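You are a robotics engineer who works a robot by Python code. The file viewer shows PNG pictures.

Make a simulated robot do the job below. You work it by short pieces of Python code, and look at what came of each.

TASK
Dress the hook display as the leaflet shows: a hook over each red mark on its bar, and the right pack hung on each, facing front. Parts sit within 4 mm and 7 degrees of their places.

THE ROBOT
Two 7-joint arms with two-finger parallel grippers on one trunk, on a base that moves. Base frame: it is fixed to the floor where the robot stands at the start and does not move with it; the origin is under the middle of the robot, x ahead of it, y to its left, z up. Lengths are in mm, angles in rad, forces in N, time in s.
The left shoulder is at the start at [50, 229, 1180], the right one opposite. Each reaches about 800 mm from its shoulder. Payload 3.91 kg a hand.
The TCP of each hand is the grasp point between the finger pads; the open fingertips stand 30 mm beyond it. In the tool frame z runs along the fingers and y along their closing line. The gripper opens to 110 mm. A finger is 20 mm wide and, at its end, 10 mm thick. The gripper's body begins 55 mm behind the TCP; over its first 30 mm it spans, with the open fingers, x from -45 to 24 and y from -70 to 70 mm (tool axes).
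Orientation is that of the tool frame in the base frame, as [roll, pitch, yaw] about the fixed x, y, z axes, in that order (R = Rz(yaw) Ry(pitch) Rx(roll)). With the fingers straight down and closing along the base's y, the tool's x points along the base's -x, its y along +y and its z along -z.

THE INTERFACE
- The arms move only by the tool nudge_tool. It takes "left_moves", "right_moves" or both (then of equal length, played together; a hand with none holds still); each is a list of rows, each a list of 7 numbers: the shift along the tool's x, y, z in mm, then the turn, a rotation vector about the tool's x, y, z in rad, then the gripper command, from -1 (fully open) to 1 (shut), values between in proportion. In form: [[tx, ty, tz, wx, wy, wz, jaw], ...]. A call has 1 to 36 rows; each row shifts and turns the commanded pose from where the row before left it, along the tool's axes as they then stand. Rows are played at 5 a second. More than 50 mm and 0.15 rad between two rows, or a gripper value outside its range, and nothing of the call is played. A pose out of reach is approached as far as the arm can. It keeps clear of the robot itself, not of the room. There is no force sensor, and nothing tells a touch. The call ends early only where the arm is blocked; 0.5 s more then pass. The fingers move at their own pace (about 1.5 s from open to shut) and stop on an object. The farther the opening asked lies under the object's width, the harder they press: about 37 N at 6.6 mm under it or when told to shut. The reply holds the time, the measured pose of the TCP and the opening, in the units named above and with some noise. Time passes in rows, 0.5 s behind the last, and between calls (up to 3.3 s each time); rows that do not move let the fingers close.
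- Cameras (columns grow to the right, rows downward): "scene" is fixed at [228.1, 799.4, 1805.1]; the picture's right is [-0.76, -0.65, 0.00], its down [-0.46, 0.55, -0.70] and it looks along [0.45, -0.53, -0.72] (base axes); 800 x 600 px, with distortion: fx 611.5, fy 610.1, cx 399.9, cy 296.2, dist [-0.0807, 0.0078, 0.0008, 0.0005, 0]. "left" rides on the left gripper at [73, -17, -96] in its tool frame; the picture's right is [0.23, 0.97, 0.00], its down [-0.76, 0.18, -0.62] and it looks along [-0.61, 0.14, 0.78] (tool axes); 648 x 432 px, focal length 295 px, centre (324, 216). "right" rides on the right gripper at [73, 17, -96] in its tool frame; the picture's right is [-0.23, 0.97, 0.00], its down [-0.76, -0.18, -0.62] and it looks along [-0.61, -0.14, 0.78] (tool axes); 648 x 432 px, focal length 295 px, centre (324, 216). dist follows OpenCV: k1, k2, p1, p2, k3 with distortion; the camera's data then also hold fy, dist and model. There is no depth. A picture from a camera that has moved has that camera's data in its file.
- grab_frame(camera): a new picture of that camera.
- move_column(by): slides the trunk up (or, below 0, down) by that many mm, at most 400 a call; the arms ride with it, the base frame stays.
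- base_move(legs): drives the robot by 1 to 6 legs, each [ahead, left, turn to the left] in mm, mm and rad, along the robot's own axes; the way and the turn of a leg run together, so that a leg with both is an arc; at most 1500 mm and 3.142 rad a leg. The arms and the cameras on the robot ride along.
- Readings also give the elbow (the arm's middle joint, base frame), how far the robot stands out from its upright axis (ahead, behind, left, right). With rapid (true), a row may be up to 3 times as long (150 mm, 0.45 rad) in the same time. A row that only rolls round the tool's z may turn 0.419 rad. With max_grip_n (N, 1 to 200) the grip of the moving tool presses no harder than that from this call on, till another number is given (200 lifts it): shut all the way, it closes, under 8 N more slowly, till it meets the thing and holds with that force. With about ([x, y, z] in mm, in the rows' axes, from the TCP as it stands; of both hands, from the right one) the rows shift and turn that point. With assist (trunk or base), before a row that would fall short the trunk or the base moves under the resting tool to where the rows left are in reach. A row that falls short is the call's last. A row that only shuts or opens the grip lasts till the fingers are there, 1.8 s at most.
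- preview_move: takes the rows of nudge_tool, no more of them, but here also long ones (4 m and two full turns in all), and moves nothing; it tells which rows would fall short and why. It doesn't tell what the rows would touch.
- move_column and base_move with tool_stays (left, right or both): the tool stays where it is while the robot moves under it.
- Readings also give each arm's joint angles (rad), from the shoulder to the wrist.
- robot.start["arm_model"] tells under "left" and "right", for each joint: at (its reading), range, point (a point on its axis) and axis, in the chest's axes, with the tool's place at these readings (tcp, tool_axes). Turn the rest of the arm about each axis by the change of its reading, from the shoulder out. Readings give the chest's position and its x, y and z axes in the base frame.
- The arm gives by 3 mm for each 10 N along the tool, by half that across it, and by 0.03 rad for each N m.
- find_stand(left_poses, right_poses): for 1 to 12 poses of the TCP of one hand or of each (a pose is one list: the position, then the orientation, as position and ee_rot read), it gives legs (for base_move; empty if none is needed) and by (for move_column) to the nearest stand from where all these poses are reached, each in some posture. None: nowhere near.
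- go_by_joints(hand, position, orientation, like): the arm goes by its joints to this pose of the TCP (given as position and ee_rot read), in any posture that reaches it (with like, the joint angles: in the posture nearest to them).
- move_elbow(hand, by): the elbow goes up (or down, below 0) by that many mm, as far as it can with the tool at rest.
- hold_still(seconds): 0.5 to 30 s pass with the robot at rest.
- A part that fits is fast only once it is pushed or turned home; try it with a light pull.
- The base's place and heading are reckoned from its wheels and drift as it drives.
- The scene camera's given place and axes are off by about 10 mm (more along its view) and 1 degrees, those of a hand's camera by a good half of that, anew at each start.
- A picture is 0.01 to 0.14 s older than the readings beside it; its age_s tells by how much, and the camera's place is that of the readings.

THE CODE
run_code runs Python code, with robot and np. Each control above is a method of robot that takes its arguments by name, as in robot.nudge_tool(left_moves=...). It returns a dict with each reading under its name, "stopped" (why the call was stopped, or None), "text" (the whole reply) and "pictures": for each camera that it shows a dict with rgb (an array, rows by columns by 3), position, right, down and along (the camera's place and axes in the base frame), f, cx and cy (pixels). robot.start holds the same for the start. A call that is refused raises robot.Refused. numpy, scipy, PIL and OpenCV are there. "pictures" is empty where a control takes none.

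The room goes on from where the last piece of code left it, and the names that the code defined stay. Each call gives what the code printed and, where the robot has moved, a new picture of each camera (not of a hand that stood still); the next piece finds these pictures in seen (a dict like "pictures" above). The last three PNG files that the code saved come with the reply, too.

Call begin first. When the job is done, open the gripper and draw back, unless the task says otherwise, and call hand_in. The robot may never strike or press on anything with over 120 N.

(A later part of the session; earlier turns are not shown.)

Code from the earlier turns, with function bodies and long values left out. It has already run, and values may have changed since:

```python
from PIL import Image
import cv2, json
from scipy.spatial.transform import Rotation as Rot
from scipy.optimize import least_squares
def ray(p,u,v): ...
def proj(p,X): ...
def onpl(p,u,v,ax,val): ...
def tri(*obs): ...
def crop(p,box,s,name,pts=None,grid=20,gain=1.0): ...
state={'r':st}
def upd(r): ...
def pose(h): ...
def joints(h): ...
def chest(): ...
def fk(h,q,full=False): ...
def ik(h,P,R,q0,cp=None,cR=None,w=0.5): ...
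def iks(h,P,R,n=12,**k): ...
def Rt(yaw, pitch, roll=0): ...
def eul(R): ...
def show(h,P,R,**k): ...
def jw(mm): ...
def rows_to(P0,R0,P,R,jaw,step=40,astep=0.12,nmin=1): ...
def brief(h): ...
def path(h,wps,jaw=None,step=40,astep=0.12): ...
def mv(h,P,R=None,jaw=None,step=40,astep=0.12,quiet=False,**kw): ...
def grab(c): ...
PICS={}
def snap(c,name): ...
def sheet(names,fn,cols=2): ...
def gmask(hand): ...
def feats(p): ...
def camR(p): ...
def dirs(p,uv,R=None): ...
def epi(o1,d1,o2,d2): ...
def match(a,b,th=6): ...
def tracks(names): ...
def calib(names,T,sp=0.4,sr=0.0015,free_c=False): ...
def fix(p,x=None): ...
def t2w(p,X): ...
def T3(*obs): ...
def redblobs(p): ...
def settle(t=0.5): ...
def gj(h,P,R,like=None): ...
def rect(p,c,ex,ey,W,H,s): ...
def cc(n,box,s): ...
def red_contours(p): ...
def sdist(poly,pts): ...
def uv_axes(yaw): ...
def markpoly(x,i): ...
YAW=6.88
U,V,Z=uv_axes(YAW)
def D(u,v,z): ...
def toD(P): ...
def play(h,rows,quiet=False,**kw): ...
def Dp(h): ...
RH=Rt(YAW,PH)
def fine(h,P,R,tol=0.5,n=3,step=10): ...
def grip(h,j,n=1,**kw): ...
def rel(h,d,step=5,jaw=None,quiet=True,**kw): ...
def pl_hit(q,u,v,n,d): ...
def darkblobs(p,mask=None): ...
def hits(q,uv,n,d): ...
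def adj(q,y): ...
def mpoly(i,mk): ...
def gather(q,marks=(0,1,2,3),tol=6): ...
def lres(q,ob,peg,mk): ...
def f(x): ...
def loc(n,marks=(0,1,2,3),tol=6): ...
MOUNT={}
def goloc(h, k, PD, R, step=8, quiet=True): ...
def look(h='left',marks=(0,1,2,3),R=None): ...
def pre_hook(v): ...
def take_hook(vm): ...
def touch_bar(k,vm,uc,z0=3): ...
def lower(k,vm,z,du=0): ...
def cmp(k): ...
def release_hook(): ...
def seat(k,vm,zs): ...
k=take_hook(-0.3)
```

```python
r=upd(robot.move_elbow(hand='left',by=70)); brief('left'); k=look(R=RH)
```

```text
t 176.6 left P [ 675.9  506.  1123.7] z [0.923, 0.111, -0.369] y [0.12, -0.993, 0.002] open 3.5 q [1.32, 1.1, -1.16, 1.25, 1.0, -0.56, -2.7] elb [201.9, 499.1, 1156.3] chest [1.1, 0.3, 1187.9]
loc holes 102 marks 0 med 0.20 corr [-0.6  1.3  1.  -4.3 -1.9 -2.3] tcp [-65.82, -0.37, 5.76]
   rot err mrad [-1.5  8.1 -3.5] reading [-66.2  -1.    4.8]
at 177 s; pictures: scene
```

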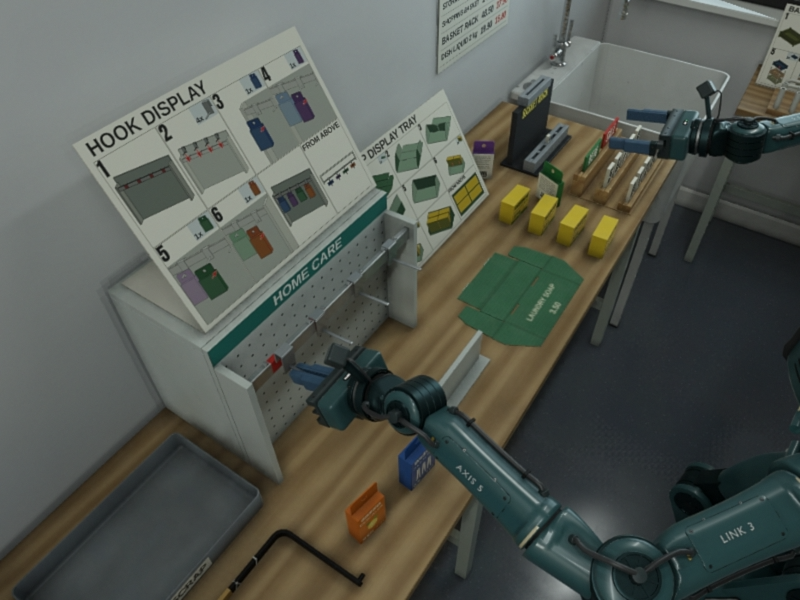

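```python
k=touch_bar(k,-0.2,-40.8,z0=2)
k=lower(k,-0.2,-11); cmp(k); brief('left')
```

```text
loc holes 83 marks 0 med 0.15 corr [-0.5  1.6  0.3  0.5 -1.1 -0.8] tcp [-44.91, -0.78, 0.47]
   rot err mrad [ 1.  -2.6  4.6] reading [-45.4  -2.1  -0.2]
loc holes 83 marks 0 med 0.12 corr [-0.3  2.1 -0.9 -1.7  0.1 -2.2] tcp [-40.15, 0.33, 1.77]
   rot err mrad [-0.9  1.8 -1.9] reading [-40.3   0.6   1. ]
rel [0.8, 0, 0] -> [-40.3   0.5   1. ] open 3.5
loc holes 82 marks 0 med 0.13 corr [-0.3  2.1 -0.9 -1.7  0.2 -2.2] tcp [-40.14, 0.21, 1.83]
   rot err mrad [-1.   1.9 -1.7] reading [-40.3   0.5   1. ]
rel [0.0, -0.41, -12.83] -> [-40.6  -0.3 -12.3] open 3.5
loc holes 85 marks 0 med 0.22 corr [ 0.   1.  -0.3 -2.  -2.1 -1.8] tcp [-40.18, 0.22, -11.15]
   rot err mrad [-0.8  2.1 -2.2] reading [-40.6  -0.3 -12.3]
t 181.3 left P [ 701.3  509.8 1106.6] z [0.92, 0.11, -0.375] y [0.119, -0.993, 0.001] open 3.5 q [1.33, 1.0, -1.16, 1.09, 1.06, -0.53, -2.82] elb [228.1, 479.8, 1145.6] chest [0.5, 0.2, 1182.6]
at 181 s; pictures: scene, left, a.png
```

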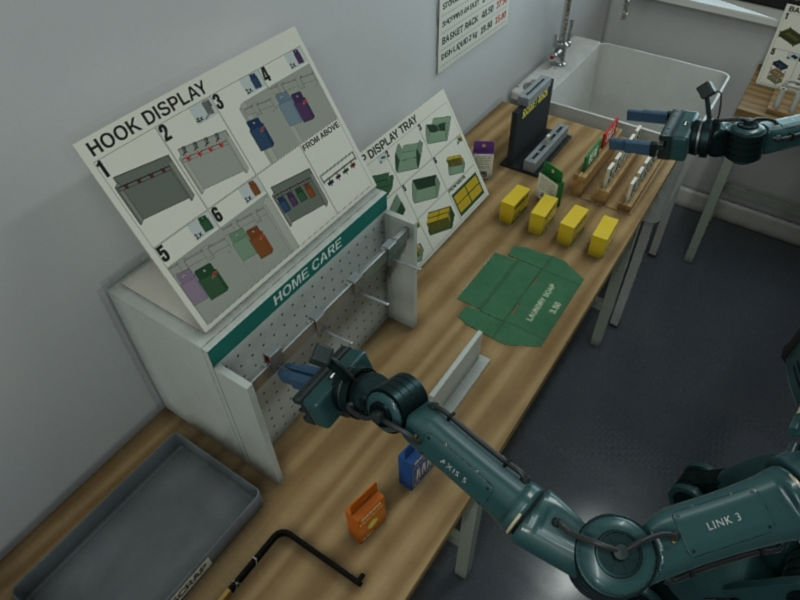

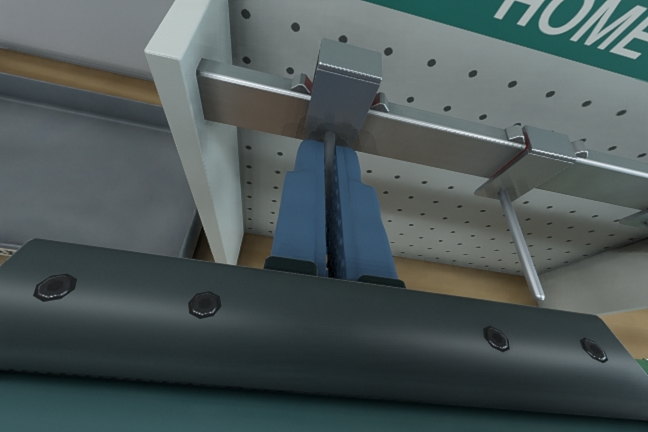

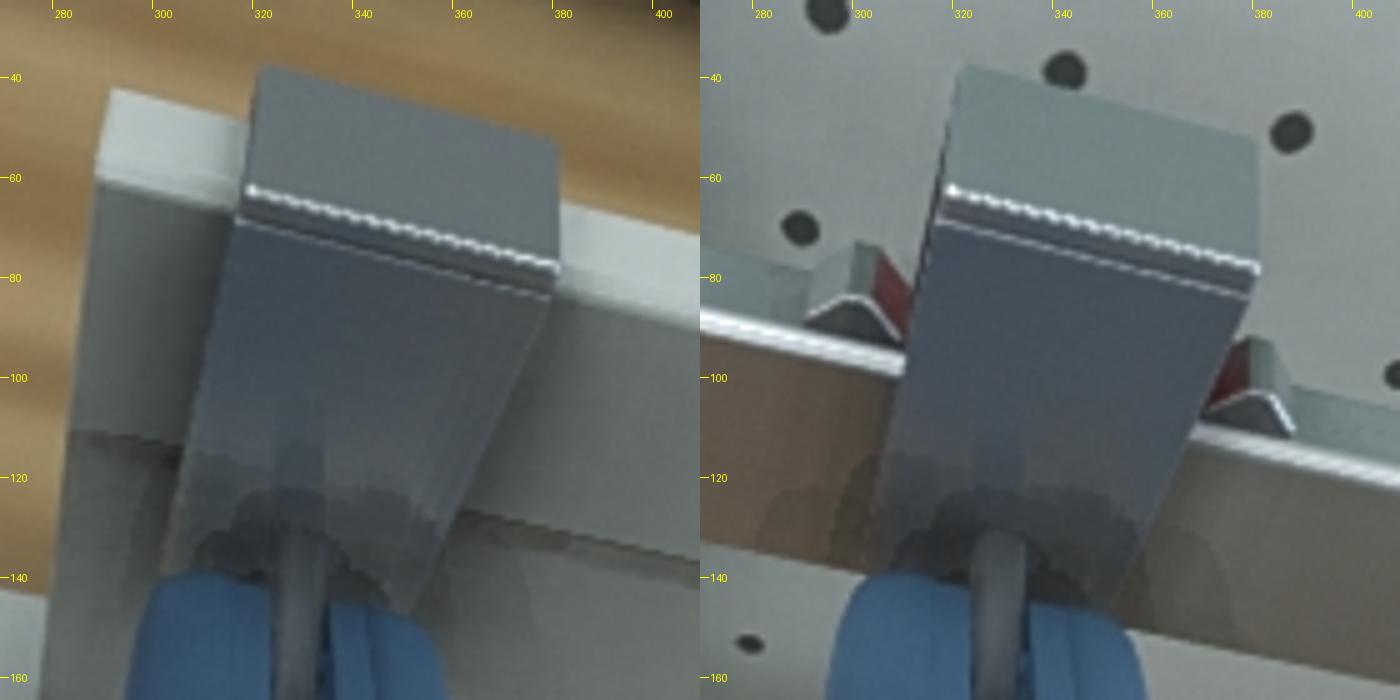

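```python
k=lower(k,-0.2,-19,du=-0.6)
k=lower(k,-0.2,-27.4)
rel('left',[0,0,-0.8],step=1); k=look(R=RH); cmp(k); brief('left')
```

```text
rel [-0.6, -0.42, -7.85] -> [-40.   -1.7 -18.7] open 3.5
loc holes 93 marks 0 med 0.20 corr [-1.2  1.1  0.8 -2.3 -1.4 -1.4] tcp [-40.21, -0.53, -19.64]
   rot err mrad [-0.7  1.2 -1.5] reading [-40.   -1.7 -18.7]
rel [0.0, 0.33, -7.76] -> [-40.2  -0.6 -26.5] open 3.5
loc holes 99 marks 0 med 0.16 corr [-0.3  1.  -0.2 -2.3 -2.7 -0.6] tcp [-40.12, 0.11, -26.84]
   rot err mrad [-0.6  2.4 -2.1] reading [-40.2  -0.6 -26.5]
rel [0, 0, -0.8] -> [-40.2  -0.6 -26.5] open 3.5
loc holes 96 marks 0 med 0.14 corr [-0.3  0.9 -0.2 -2.6 -2.3  0.1] tcp [-40.11, 0.01, -26.83]
   rot err mrad [-0.4  1.8 -2.7] reading [-40.2  -0.6 -26.5]
t 185.1 left P [ 701.7  509.5 1092.4] z [0.92, 0.111, -0.375] y [0.12, -0.993, 0.001] open 3.5 q [1.3, 1.0, -1.16, 1.09, 1.04, -0.5, -2.8] elb [226.7, 479.8, 1139.9] chest [0.8, 0.3, 1182.6]
at 185 s; pictures: scene, left, a.png
```

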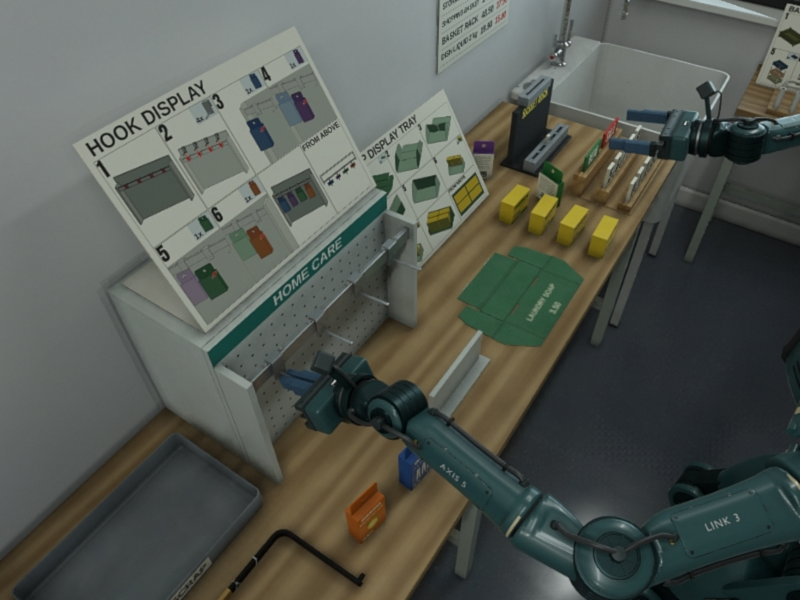

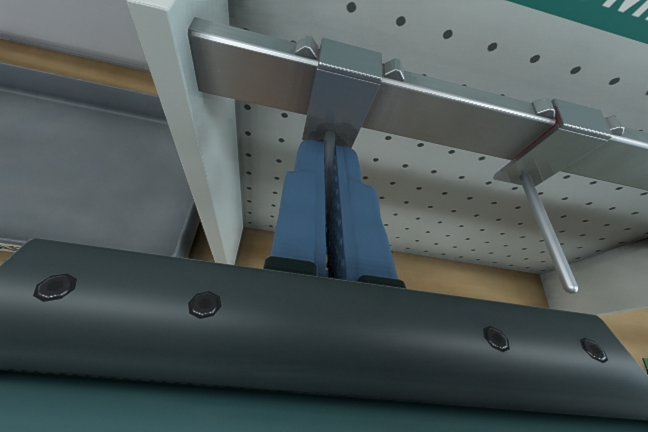

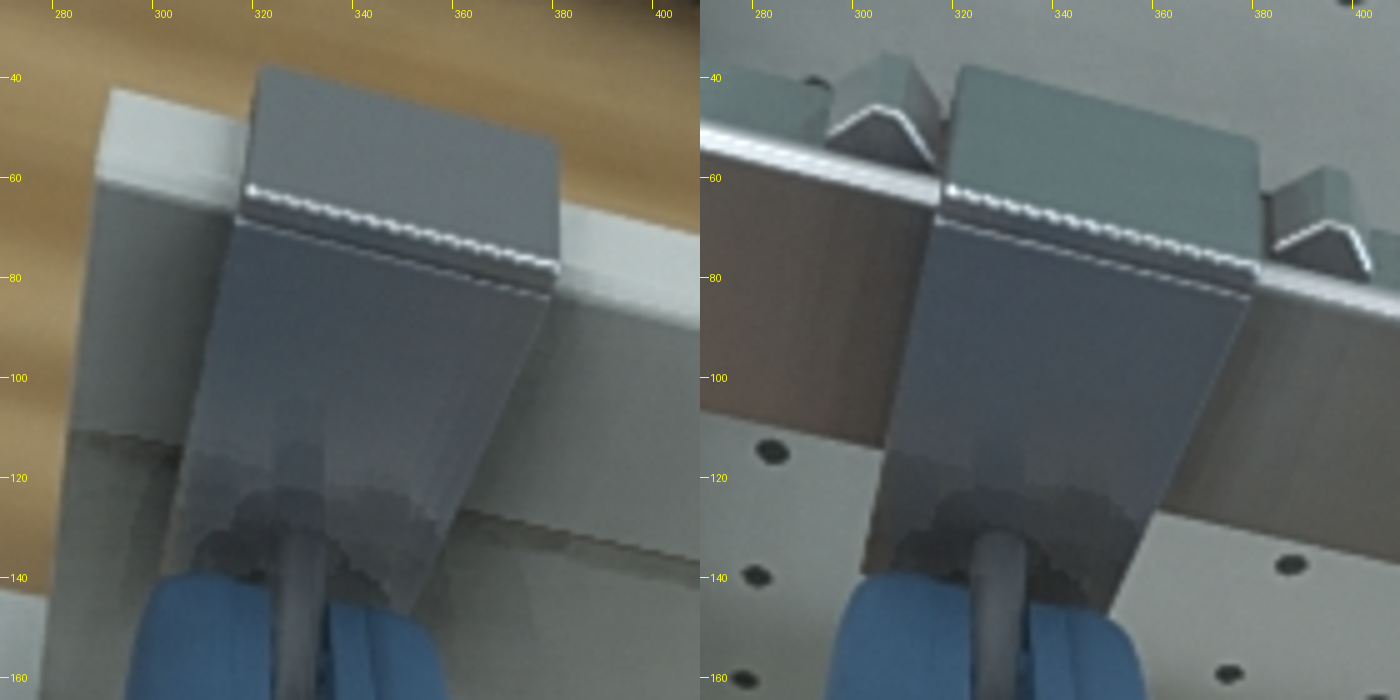

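```python
k=release_hook(); KS=[k]
mv('left',D(-125,-150,20),Rt(YAW,15),jaw=-1,step=25,quiet=True); settle(); KS.append(look())
mv('left',D(-135,-130,-40),Rt(YAW,-5),step=25,quiet=True); settle(); KS.append(look())
mv('left',D(-130,-40,-35),Rt(YAW-15,0),step=25,quiet=True); settle(); KS.append(look())
brief('left')
for i,kk in enumerate(KS): PICS['T%d'%i]=kk
sheet(['T0','T1','T2','T3'],'a.png')
```

```text
rel [-0.6, 0, 0.8] -> [-40.2  -0.6 -26.5] open 3.5
rel [-75, 0, 20] -> [-115.7   -1.4   -6.4] open 22.1
loc holes 108 marks 0 med 0.12 corr [ 0.   0.4 -0.2 -0.3 -1.9 -3. ] tcp [-116.45, -0.47, -6.72]
   rot err mrad [-0.5 -0.8 -2.7] reading [-115.7   -1.4   -6.4]
loc holes 110 marks 0 med 0.13 corr [-0.3 -0.2  0.1 -3.5 -1.6 -2.1] tcp [-124.92, -148.39, 20.31]
loc holes 127 marks 0 med 0.09 corr [-0.5  0.6  0.3 -0.9 -0.6 -1.7] tcp [-135.79, -128.99, -39.56]
loc holes 127 marks 0 med 0.15 corr [-0.3  0.8 -0.1 -2.1 -1.2 -1.8] tcp [-130.0, -40.15, -35.79]
t 195.1 left P [ 616.2  459.2 1083.9] z [0.99, -0.14, 0.001] y [-0.14, -0.99, -0.0] open 109.8 q [0.61, 1.22, -0.64, 1.53, -0.72, -0.03, -1.14] elb [129.1, 516.6, 1089.2] chest [1.0, -0.2, 1180.1]
at 195 s; pictures: scene, left, a.png
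```

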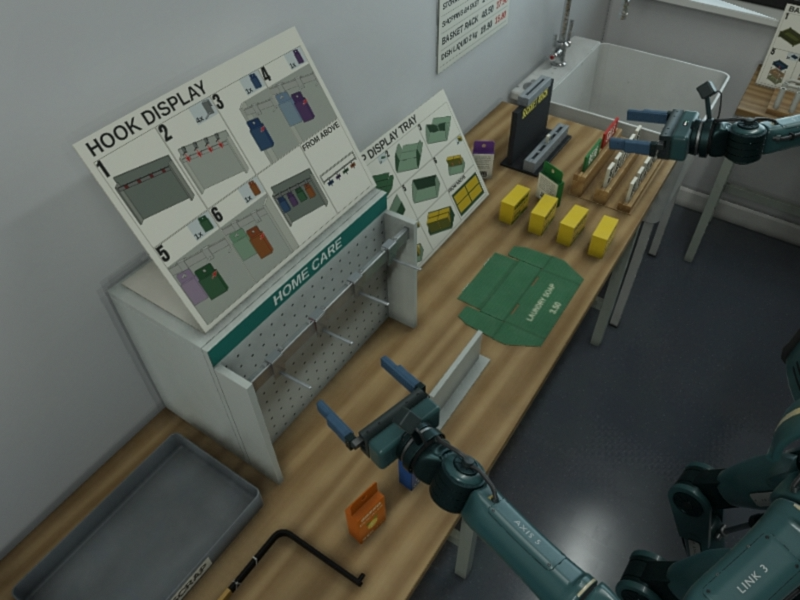

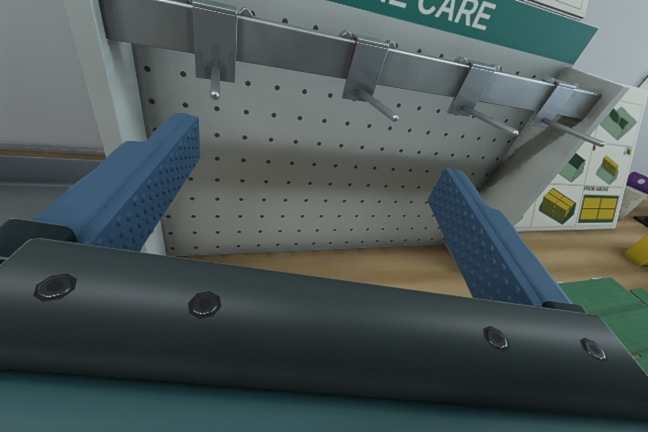

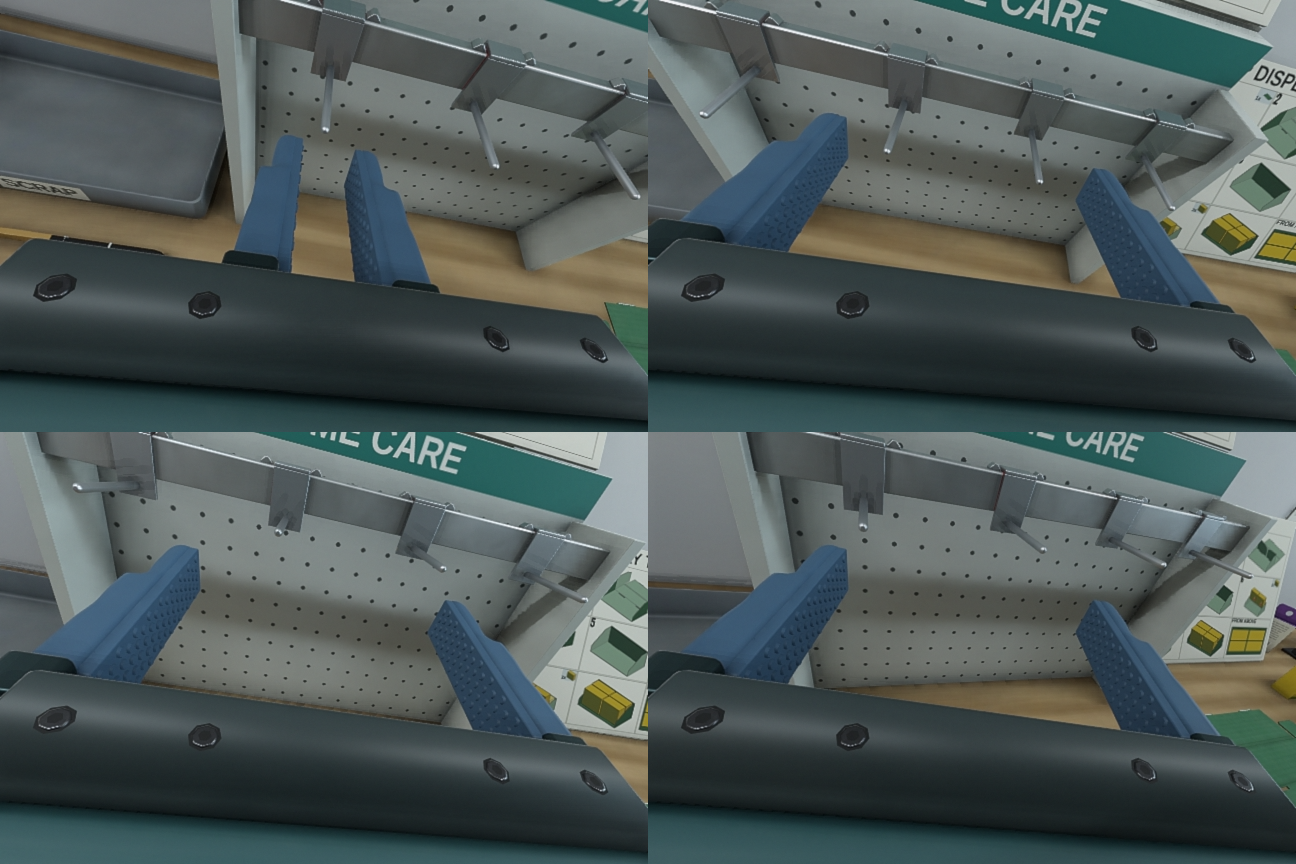

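```python
def tile(k,uv,r=12,s=12,pts=()):
    u0,v0=int(round(uv[0]))-r,int(round(uv[1]))-r
    big=cv2.copyMakeBorder(k['rgb'],200,200,200,200,cv2.BORDER_CONSTANT)
    if not(-150<u0<780 and -150<v0<560): return np.zeros(((2*r+1)*s,(2*r+1)*s,3),np.uint8)
    im=cv2.resize(big[v0+200:v0+201+2*r,u0+200:u0+201+2*r],None,fx=s,fy=s,interpolation=cv2.INTER_CUBIC)
    for u,v in pts: cv2.circle(im,(int((u-u0+.5)*s),int((v-v0+.5)*s)),1,(255,0,255),-1)
    return im
def sphere_pts(k,X,r,n=24):
    d=X-k['position'];d/=np.linalg.norm(d);a=np.cross(d,Z);a/=np.linalg.norm(a);b=np.cross(d,a)
    t=np.linspace(0,2*np.pi,n,endpoint=False)
    return proj(k,X+r*(np.cos(t)[:,None]*a+np.sin(t)[:,None]*b))
TIP=np.array([[-59.5,0,-25.5],[-59.5,-101,-25.5],[-59.5,-200,-25.5],[-59.5,-300,-25.5]])
def tipsheet():
    Image.fromarray(np.vstack([np.hstack([tile(k,proj(k,D(*t))[0],pts=sphere_pts(k,D(*t),2.5)) for t in TIP]) for k in KS])).save('a.png')
tipsheet()
```

```text
at 195 s; pictures: a.png
```

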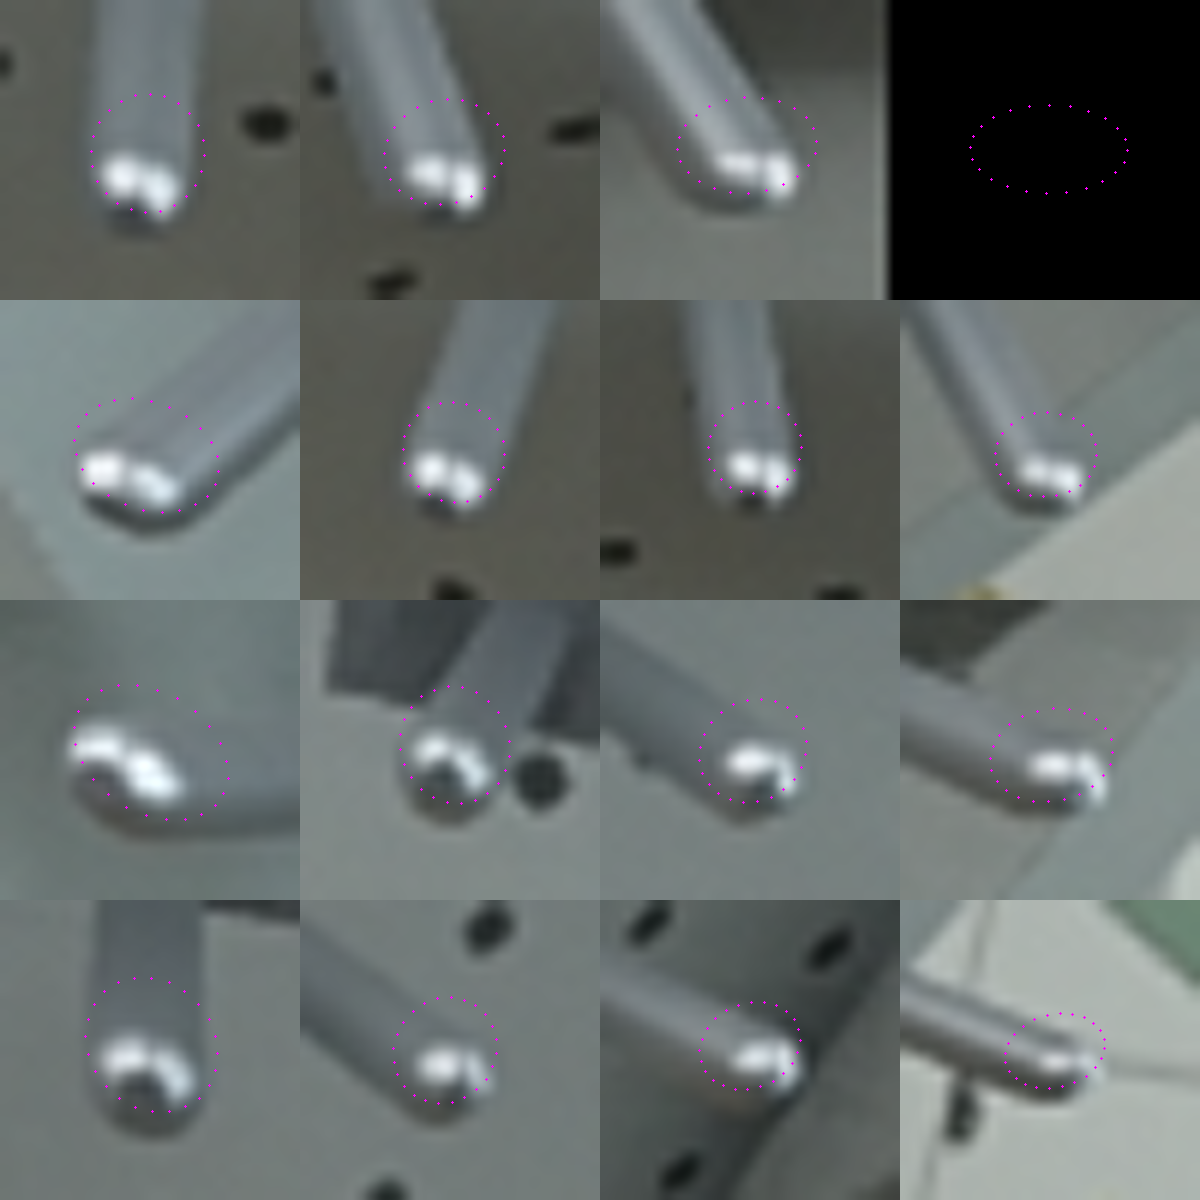

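```python
TIP[:,2]=-26.8; TIP[1,1]=-100.7; TIP[2,1]=-199.8; TIP[3,1]=-299.8
def packmodel(c,yaw,w,d,h,ht,hz,hr=6):
    # c: centre of base; front is towards -U'
    u,v,z=uv_axes(yaw);c=np.array(c,float)
    box=[c+u*a*d/2+v*b*w/2+z*e*h for a in(-1,1) for b in(-1,1) for e in(0,1)]
    t=np.linspace(0,2*np.pi,20,endpoint=False)
    hole=c-u*1+z*hz+hr*(np.cos(t)[:,None]*v+np.sin(t)[:,None]*z)
    return np.vstack([box,hole,[c+z*ht+v*(w/2-5),c+z*ht-v*(w/2-5)]])
BL=dict(c=[555.5,411.8,850.3],yaw=0.3,w=65.5,d=28,h=88.3,ht=120.5,hz=107)
RB=Rt(0.3,22)
play('left',path('left',[(D(-200,-70,-30),Rt(3,15)),([480,411.8,1000],RB)],jaw=jw(92),step=25))
mv('left',[495,411.8,945],RB,step=15)
settle(); p=snap('left','PB1')
crop(p,(180,0,480,260),4.5,'a.png',pts=proj(fix(p),packmodel(**BL)))
```

```text
t 197.3 left P [ 480.6  411.8 1000.8] z [0.928, 0.01, -0.374] y [0.01, -1.0, -0.001] open 92.2 q [1.09, 1.61, -1.5, 2.13, -0.04, -0.52, -1.52] elb [55.1, 540.5, 1178.2] chest [1.0, -0.2, 1180.1]
t 198.6 left P [495.8 410.2 943.1] z [0.925, -0.001, -0.379] y [0.001, -1.0, 0.006] open 92.2 q [1.0, 1.5, -1.55, 2.0, -0.32, -0.52, -1.28] elb [85.2, 536.6, 1157.8] chest [1.0, -0.2, 1180.1]
at 199 s; pictures: scene, left, a.png
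```

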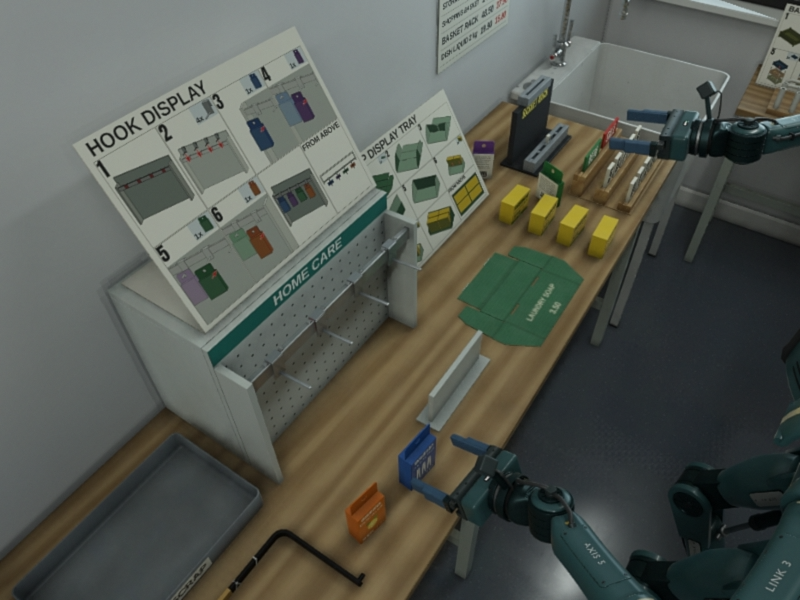

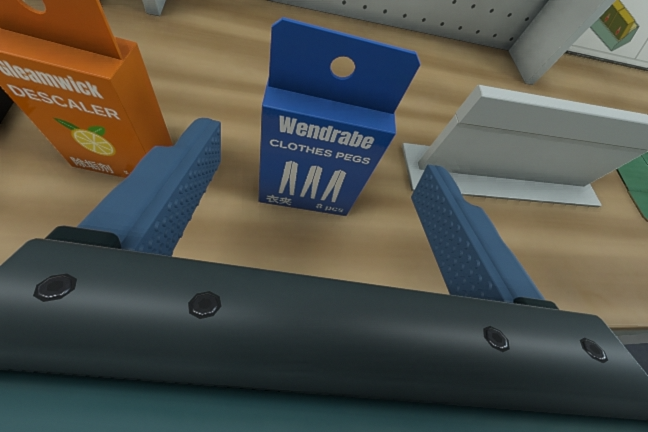

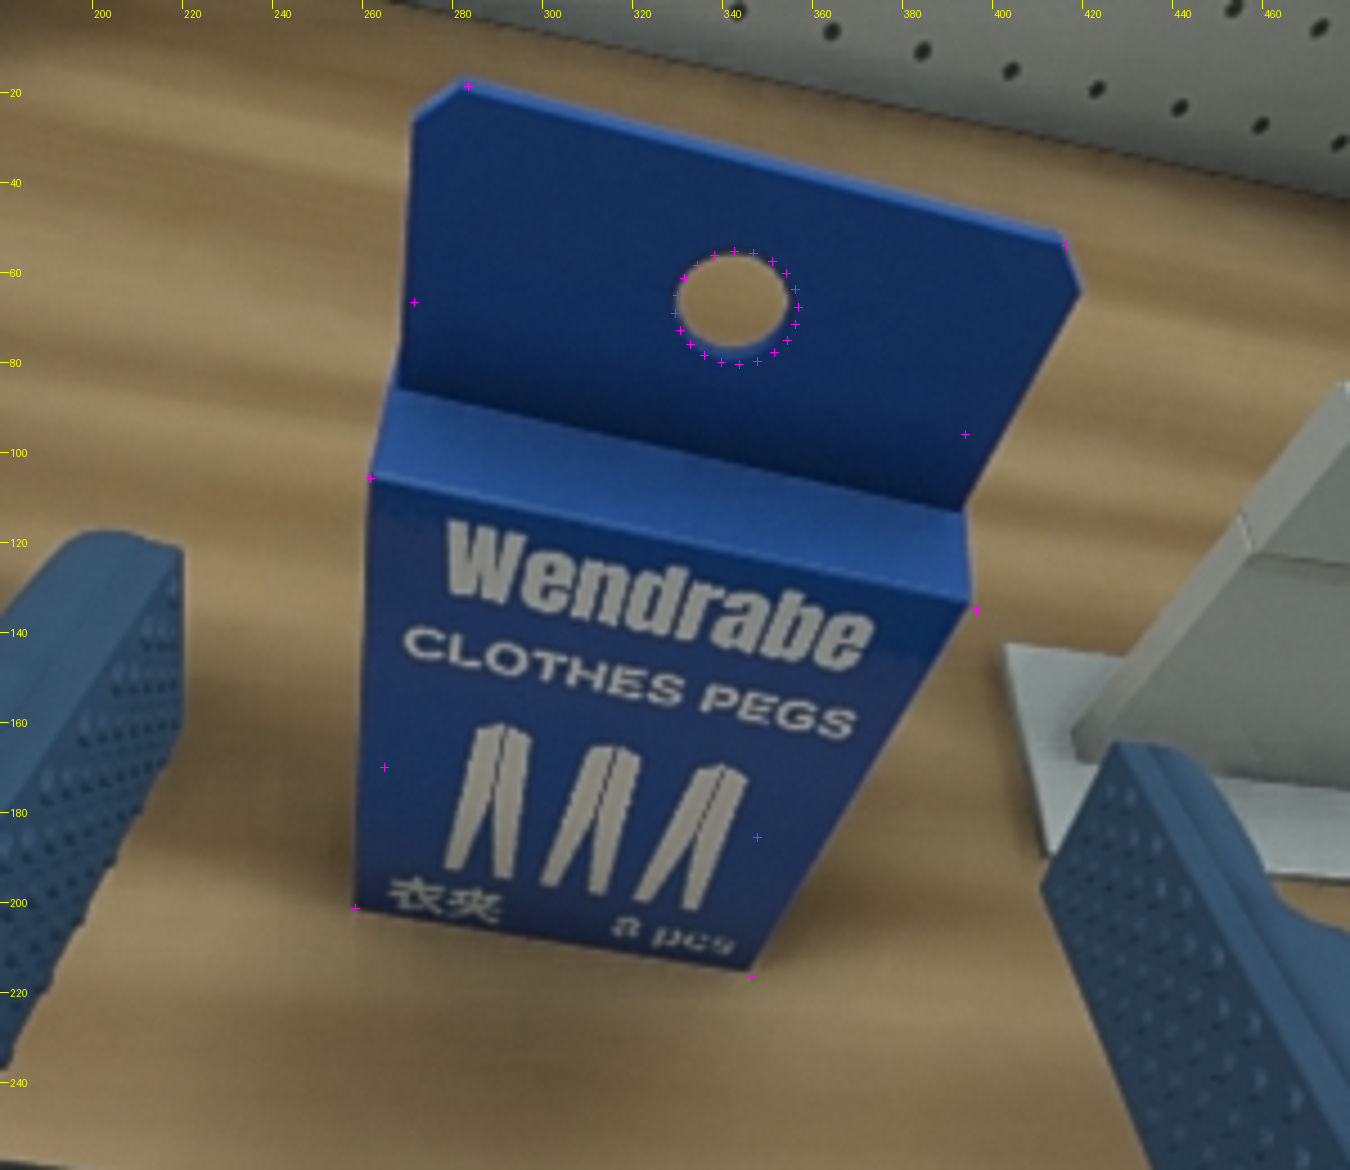

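```python
mv('left',[525,411.9,925],RB,step=10,quiet=True)
mv('left',[547.5,411.9,919.3],RB,step=6)
p=snap('left','PB2')
crop(p,(160,0,520,280),4,'a.png',pts=proj(fix(p),packmodel(**BL)))
```

```text
t 201.7 left P [549.6 411.7 919.9] z [0.928, 0.008, -0.372] y [0.008, -1.0, -0.002] open 92.2 q [1.01, 1.32, -1.54, 1.78, -0.32, -0.49, -1.29] elb [131.3, 522.7, 1130.2] chest [1.1, -0.2, 1180.1]
at 202 s; pictures: scene, left, a.png
```

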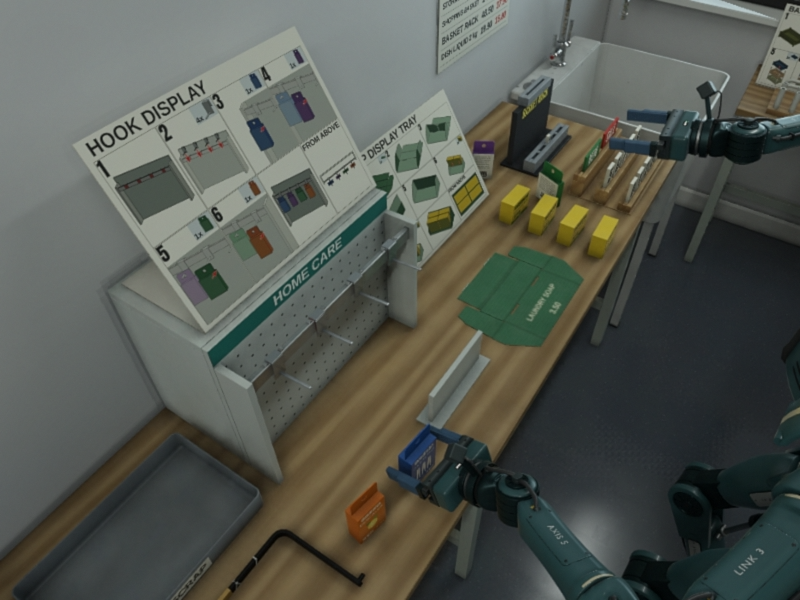

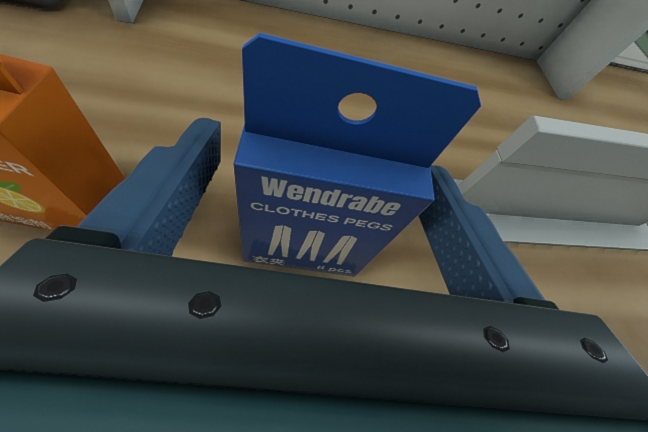

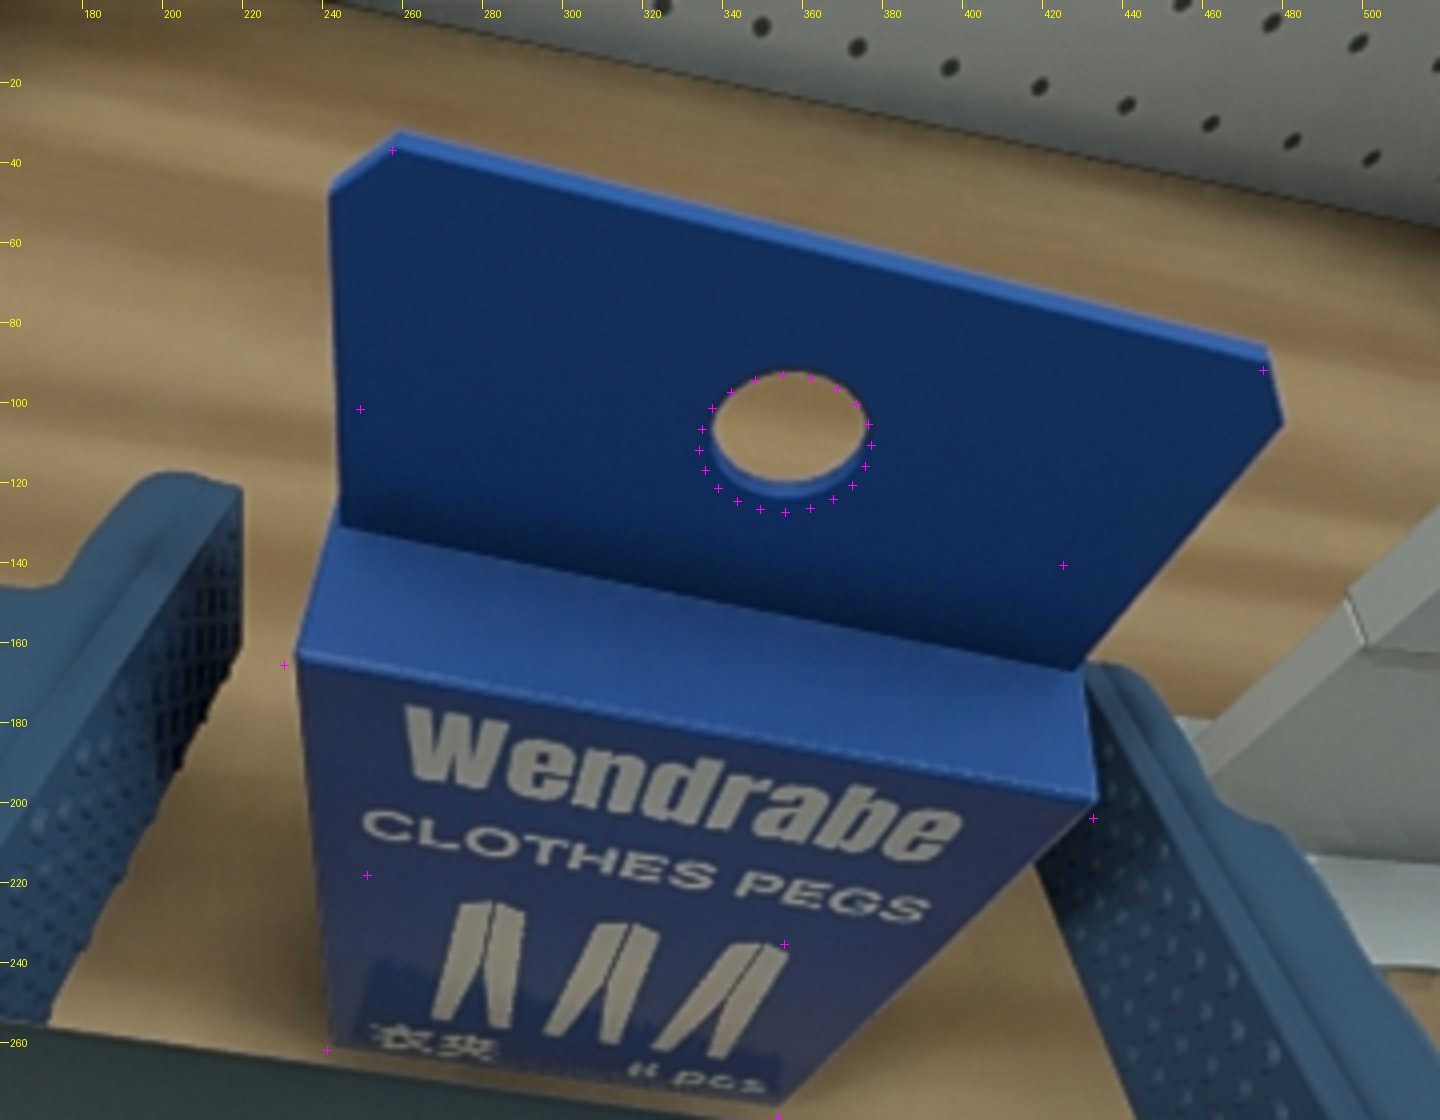

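```python
def close_pack(h,w,N=15):
    w0=state['r'][h+'_opening']
    ws=list(np.arange(w0-4,w+1,-4))+[w+1,w-1,w-3]
    play(h,[[0,0,0,0,0,0,jw(x)] for x in ws]+[[0,0,0,0,0,0,1.0]]*3,max_grip_n=N)
close_pack('left',65.5)
snap('left','PB3')
rel('left',[0,0,15],step=4); rel('left',[0,0,50],step=10)
p=snap('left','PB4')
ims=[np.array(crop(PICS[n],(200,10,510,280),2.5,'a.png',grid=20)) for n in('PB3','PB4')]
Image.fromarray(np.hstack(ims)).save('a.png')
```

```text
t 204.3 left P [549.4 411.6 919.7] z [0.929, 0.011, -0.37] y [0.011, -1.0, -0.003] open 64.6 q [1.01, 1.32, -1.53, 1.78, -0.32, -0.49, -1.29] elb [134.7, 523.9, 1131.0] chest [1.0, -0.2, 1180.1]
rel [0, 0, 15] -> [-204.3  -80.2 -185.1] open 64.6
rel [0, 0, 50] -> [-204.6  -80.5 -133.7] open 64.6
at 207 s; pictures: scene, left, a.png
```

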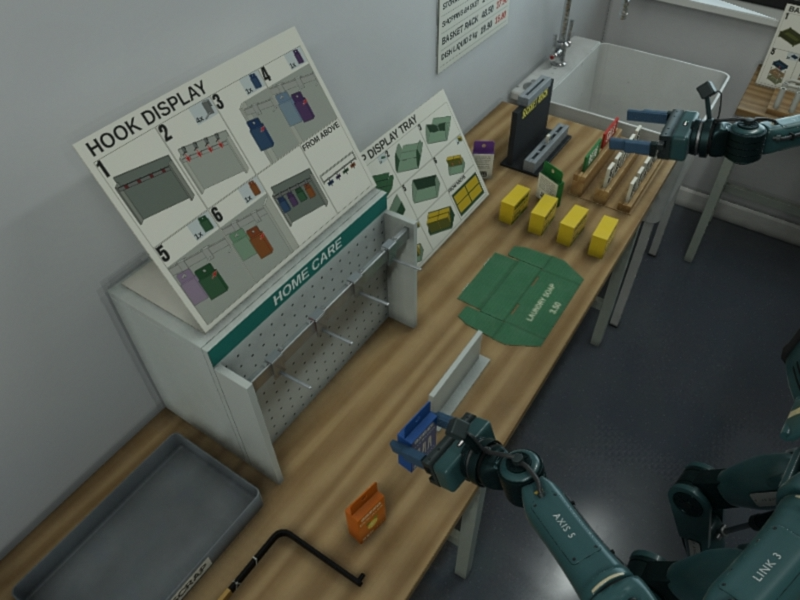

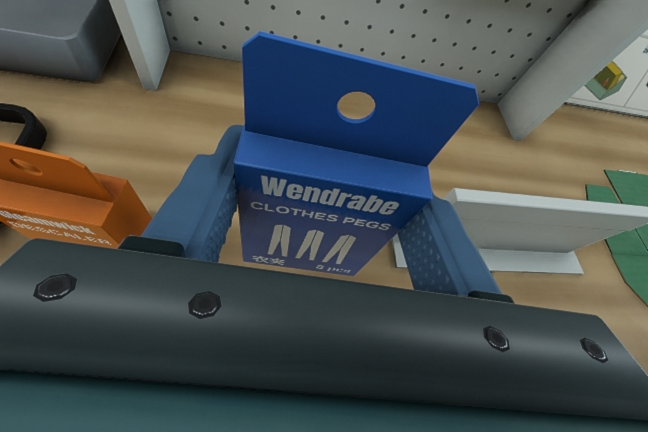

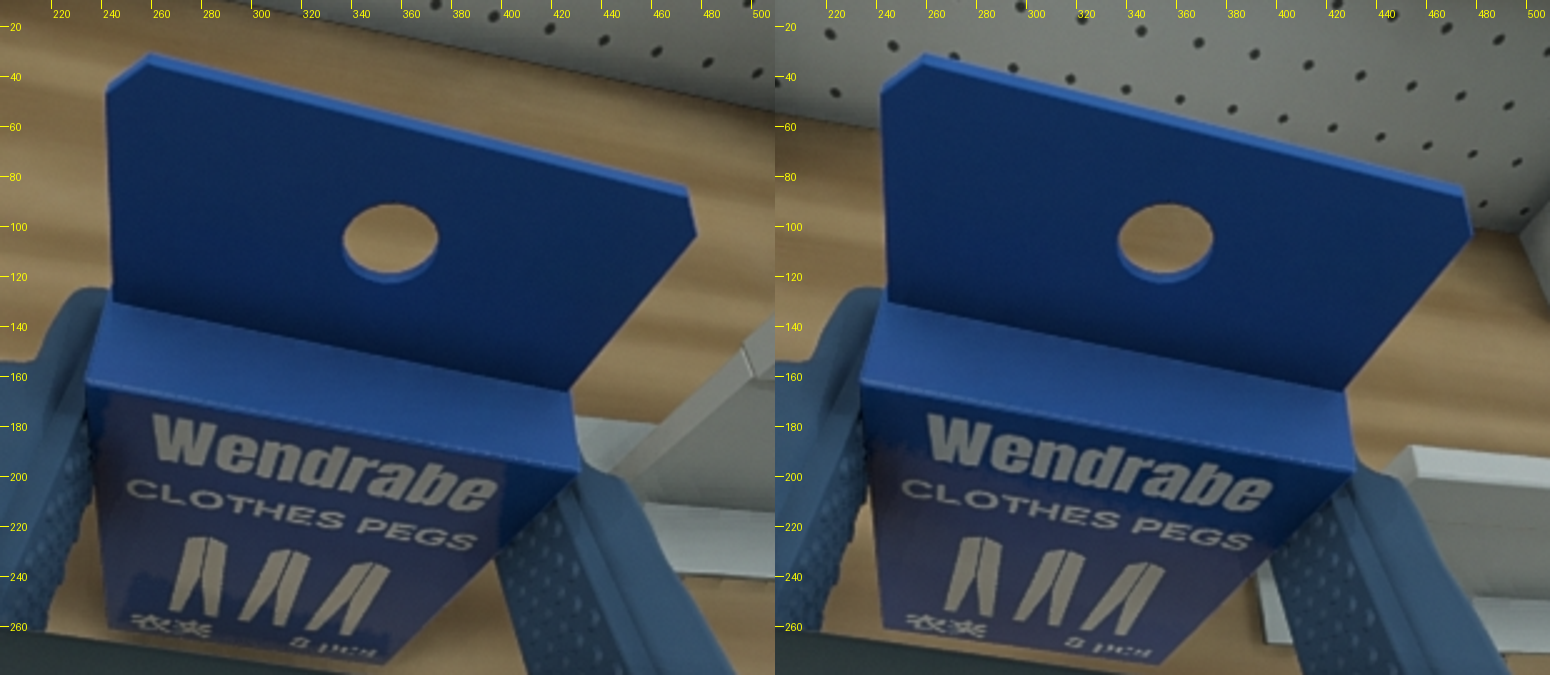

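```python
def toolcam(h,R):
    # a camera model with the TCP at the origin and the tool at orientation R
    t,Rm=MOUNT[h];Rc=R@Rm
    return dict(position=R@t,right=Rc[:,0],down=Rc[:,1],along=Rc[:,2],f=294.6,cx=323.5,cy=215.5)
def fit_inhand(h,pitch,px,M,x0):
    # px: TL,TR,BL,BR of the front face, hole centre, tab base L,R. Frame: x ahead, y left, z up, origin hole centre
    q=toolcam(h,Rt(0,pitch))
    def pts(x):
        w,d,hb,hz=M['w'],x[6],x[7],x[8]
        L=np.array([[-d/2,w/2,-hz],[-d/2,-w/2,-hz],[-d/2,w/2,-hz-hb],[-d/2,-w/2,-hz-hb],[-0.8,0,0],[-0.8,w/2-x[9],-hz],[-0.8,-w/2+x[9],-hz]])
        return L@Rot.from_rotvec(x[3:6]).as_matrix().T+x[:3]
    ok=[i for i,p_ in enumerate(px) if p_ is not None];P=np.array([px[i] for i in ok])
    f=lambda x:np.r_[(proj(q,pts(x))[ok]-P).ravel()/.5,x[3:6]/0.01,(x[6]-M['d'])/1,(x[7]-M['h'])/1,(x[8]-(M['hz']-M['h']))/1,x[9]/1]
    s=least_squares(f,np.r_[x0,0,0,0,M['d'],M['h'],M['hz']-M['h'],0])
    print('hole rel tcp',np.round(s.x[:3],2).tolist(),'rot',1000*s.x[3:6],'d,h,hz,inset',s.x[6:],'res',s.fun[:2*len(ok)]*.5)
    return s.x
g=lambda X,Y:cc('',(200,10),2.5)(X,Y)[1:]
IH=fit_inhand('left',22,[g(86,381),g(580,470),g(109,628),g(385,665),g(390.5,243),g(113,301),g(568,390)],BL,[8,0,38])
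def tcp_for(hole,ih=None):
    ih=IH if ih is None else ih
    return np.array(hole,float)-ih[:3]
play('left',path('left',[(D(-190,-50,-70),Rt(4,22)),(D(*tcp_for([-110,0,-26.8])),RH)],step=15))
k=look(R=RH)
```

```text
hole rel tcp [10.78, 0.08, 36.55] rot [-0.7  8.8  8.4] d,h,hz,inset [28.8 89.7 18.4  0.4] res [ 0.2 -0.1  0.3  0.1 -0.2 -0.1  0.4 -0.1 -0.1 -0.1 -0.2 -0.1 -0.3  0.3]
t 209.6 left P [ 621.2  501.7 1054.5] z [0.921, 0.108, -0.373] y [0.118, -0.993, 0.005] open 17.3 q [1.42, 1.3, -1.57, 1.5, 0.66, -0.39, -2.17] elb [152.9, 520.2, 1169.9] chest [-0.4, -0.1, 1183.6]
loc holes 118 marks 0 med 0.11 corr [-0.6  1.1 -0.8 -1.5 -1.2 -1.7] tcp [-120.97, 2.19, -64.27]
   rot err mrad [-3.   3.4 -6.2] reading [-121.1    1.3  -64.4]
at 210 s; pictures: scene, left
```

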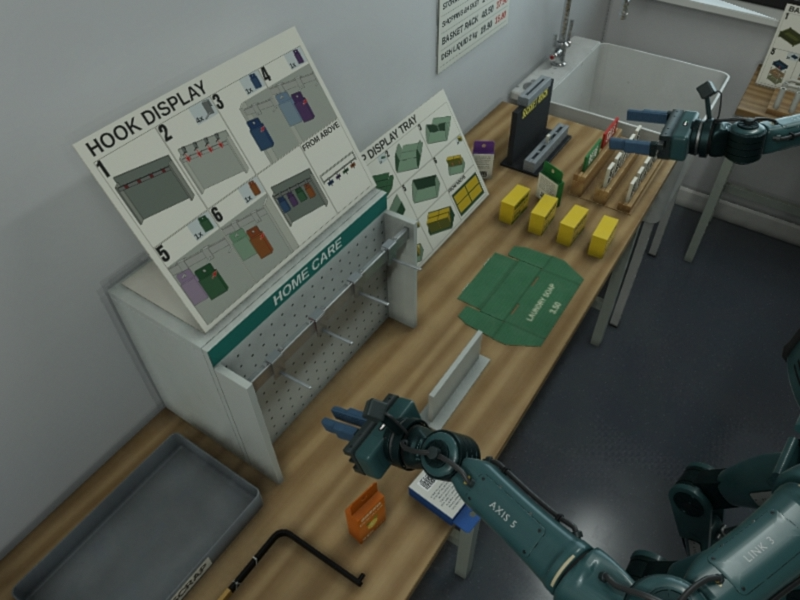

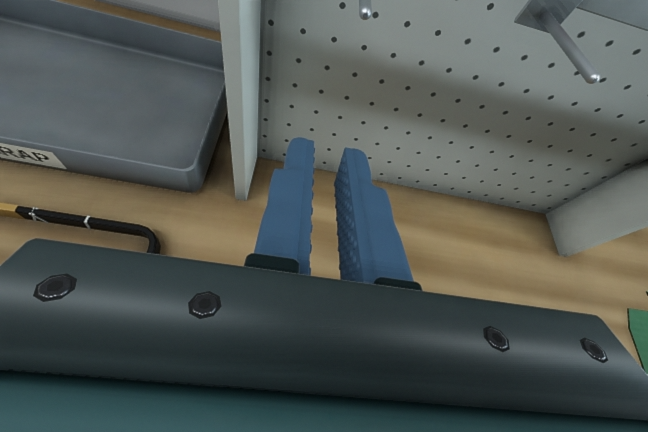

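```python
print(state['r']['text'])
s1=grab('scene')
settle(1.0); print(state['r']['left_opening'])
s2=grab('scene')
ims=[np.array(crop(x,(330,400,500,570),4.5,'a.png',grid=20)) for x in(s1,s2)]
Image.fromarray(np.hstack(ims)).save('a.png')
```

```text
time_s: 209.6
left_position: [621.2, 501.7, 1054.5]
left_ee_rot: [3.127, -1.188, 0.132]
left_opening: 17.3
left_joint angles: [1.422, 1.299, -1.567, 1.501, 0.661, -0.394, -2.171]
left_elbow: [152.9, 520.2, 1169.9]
right_position: [559.0, -229.0, 1229.7]
right_ee_rot: [3.137, -1.396, 0.178]
right_opening: 110.0
right_joint angles: [2.307, 1.058, -2.162, 2.112, 0.466, -0.756, -1.597]
right_elbow: [180.5, -490.7, 1289.3]
left joints allow a turn about the tool's z of: [1.571, -6.283]
trunk travel left (down, up): [-400.0, 103.0]
robot x, y, heading: [-1.2, 3.9, 0.005]
stands out: [655.0, 295.0, 576.0, 561.0]
chest position: [-0.4, -0.1, 1183.6]
chest axes: [[1.0, 0.0, 0.0001], [0.0, 1.0, 0.0], [-0.0001, 0.0, 1.0]]
0.0
at 211 s; pictures: scene, left, a.png
```

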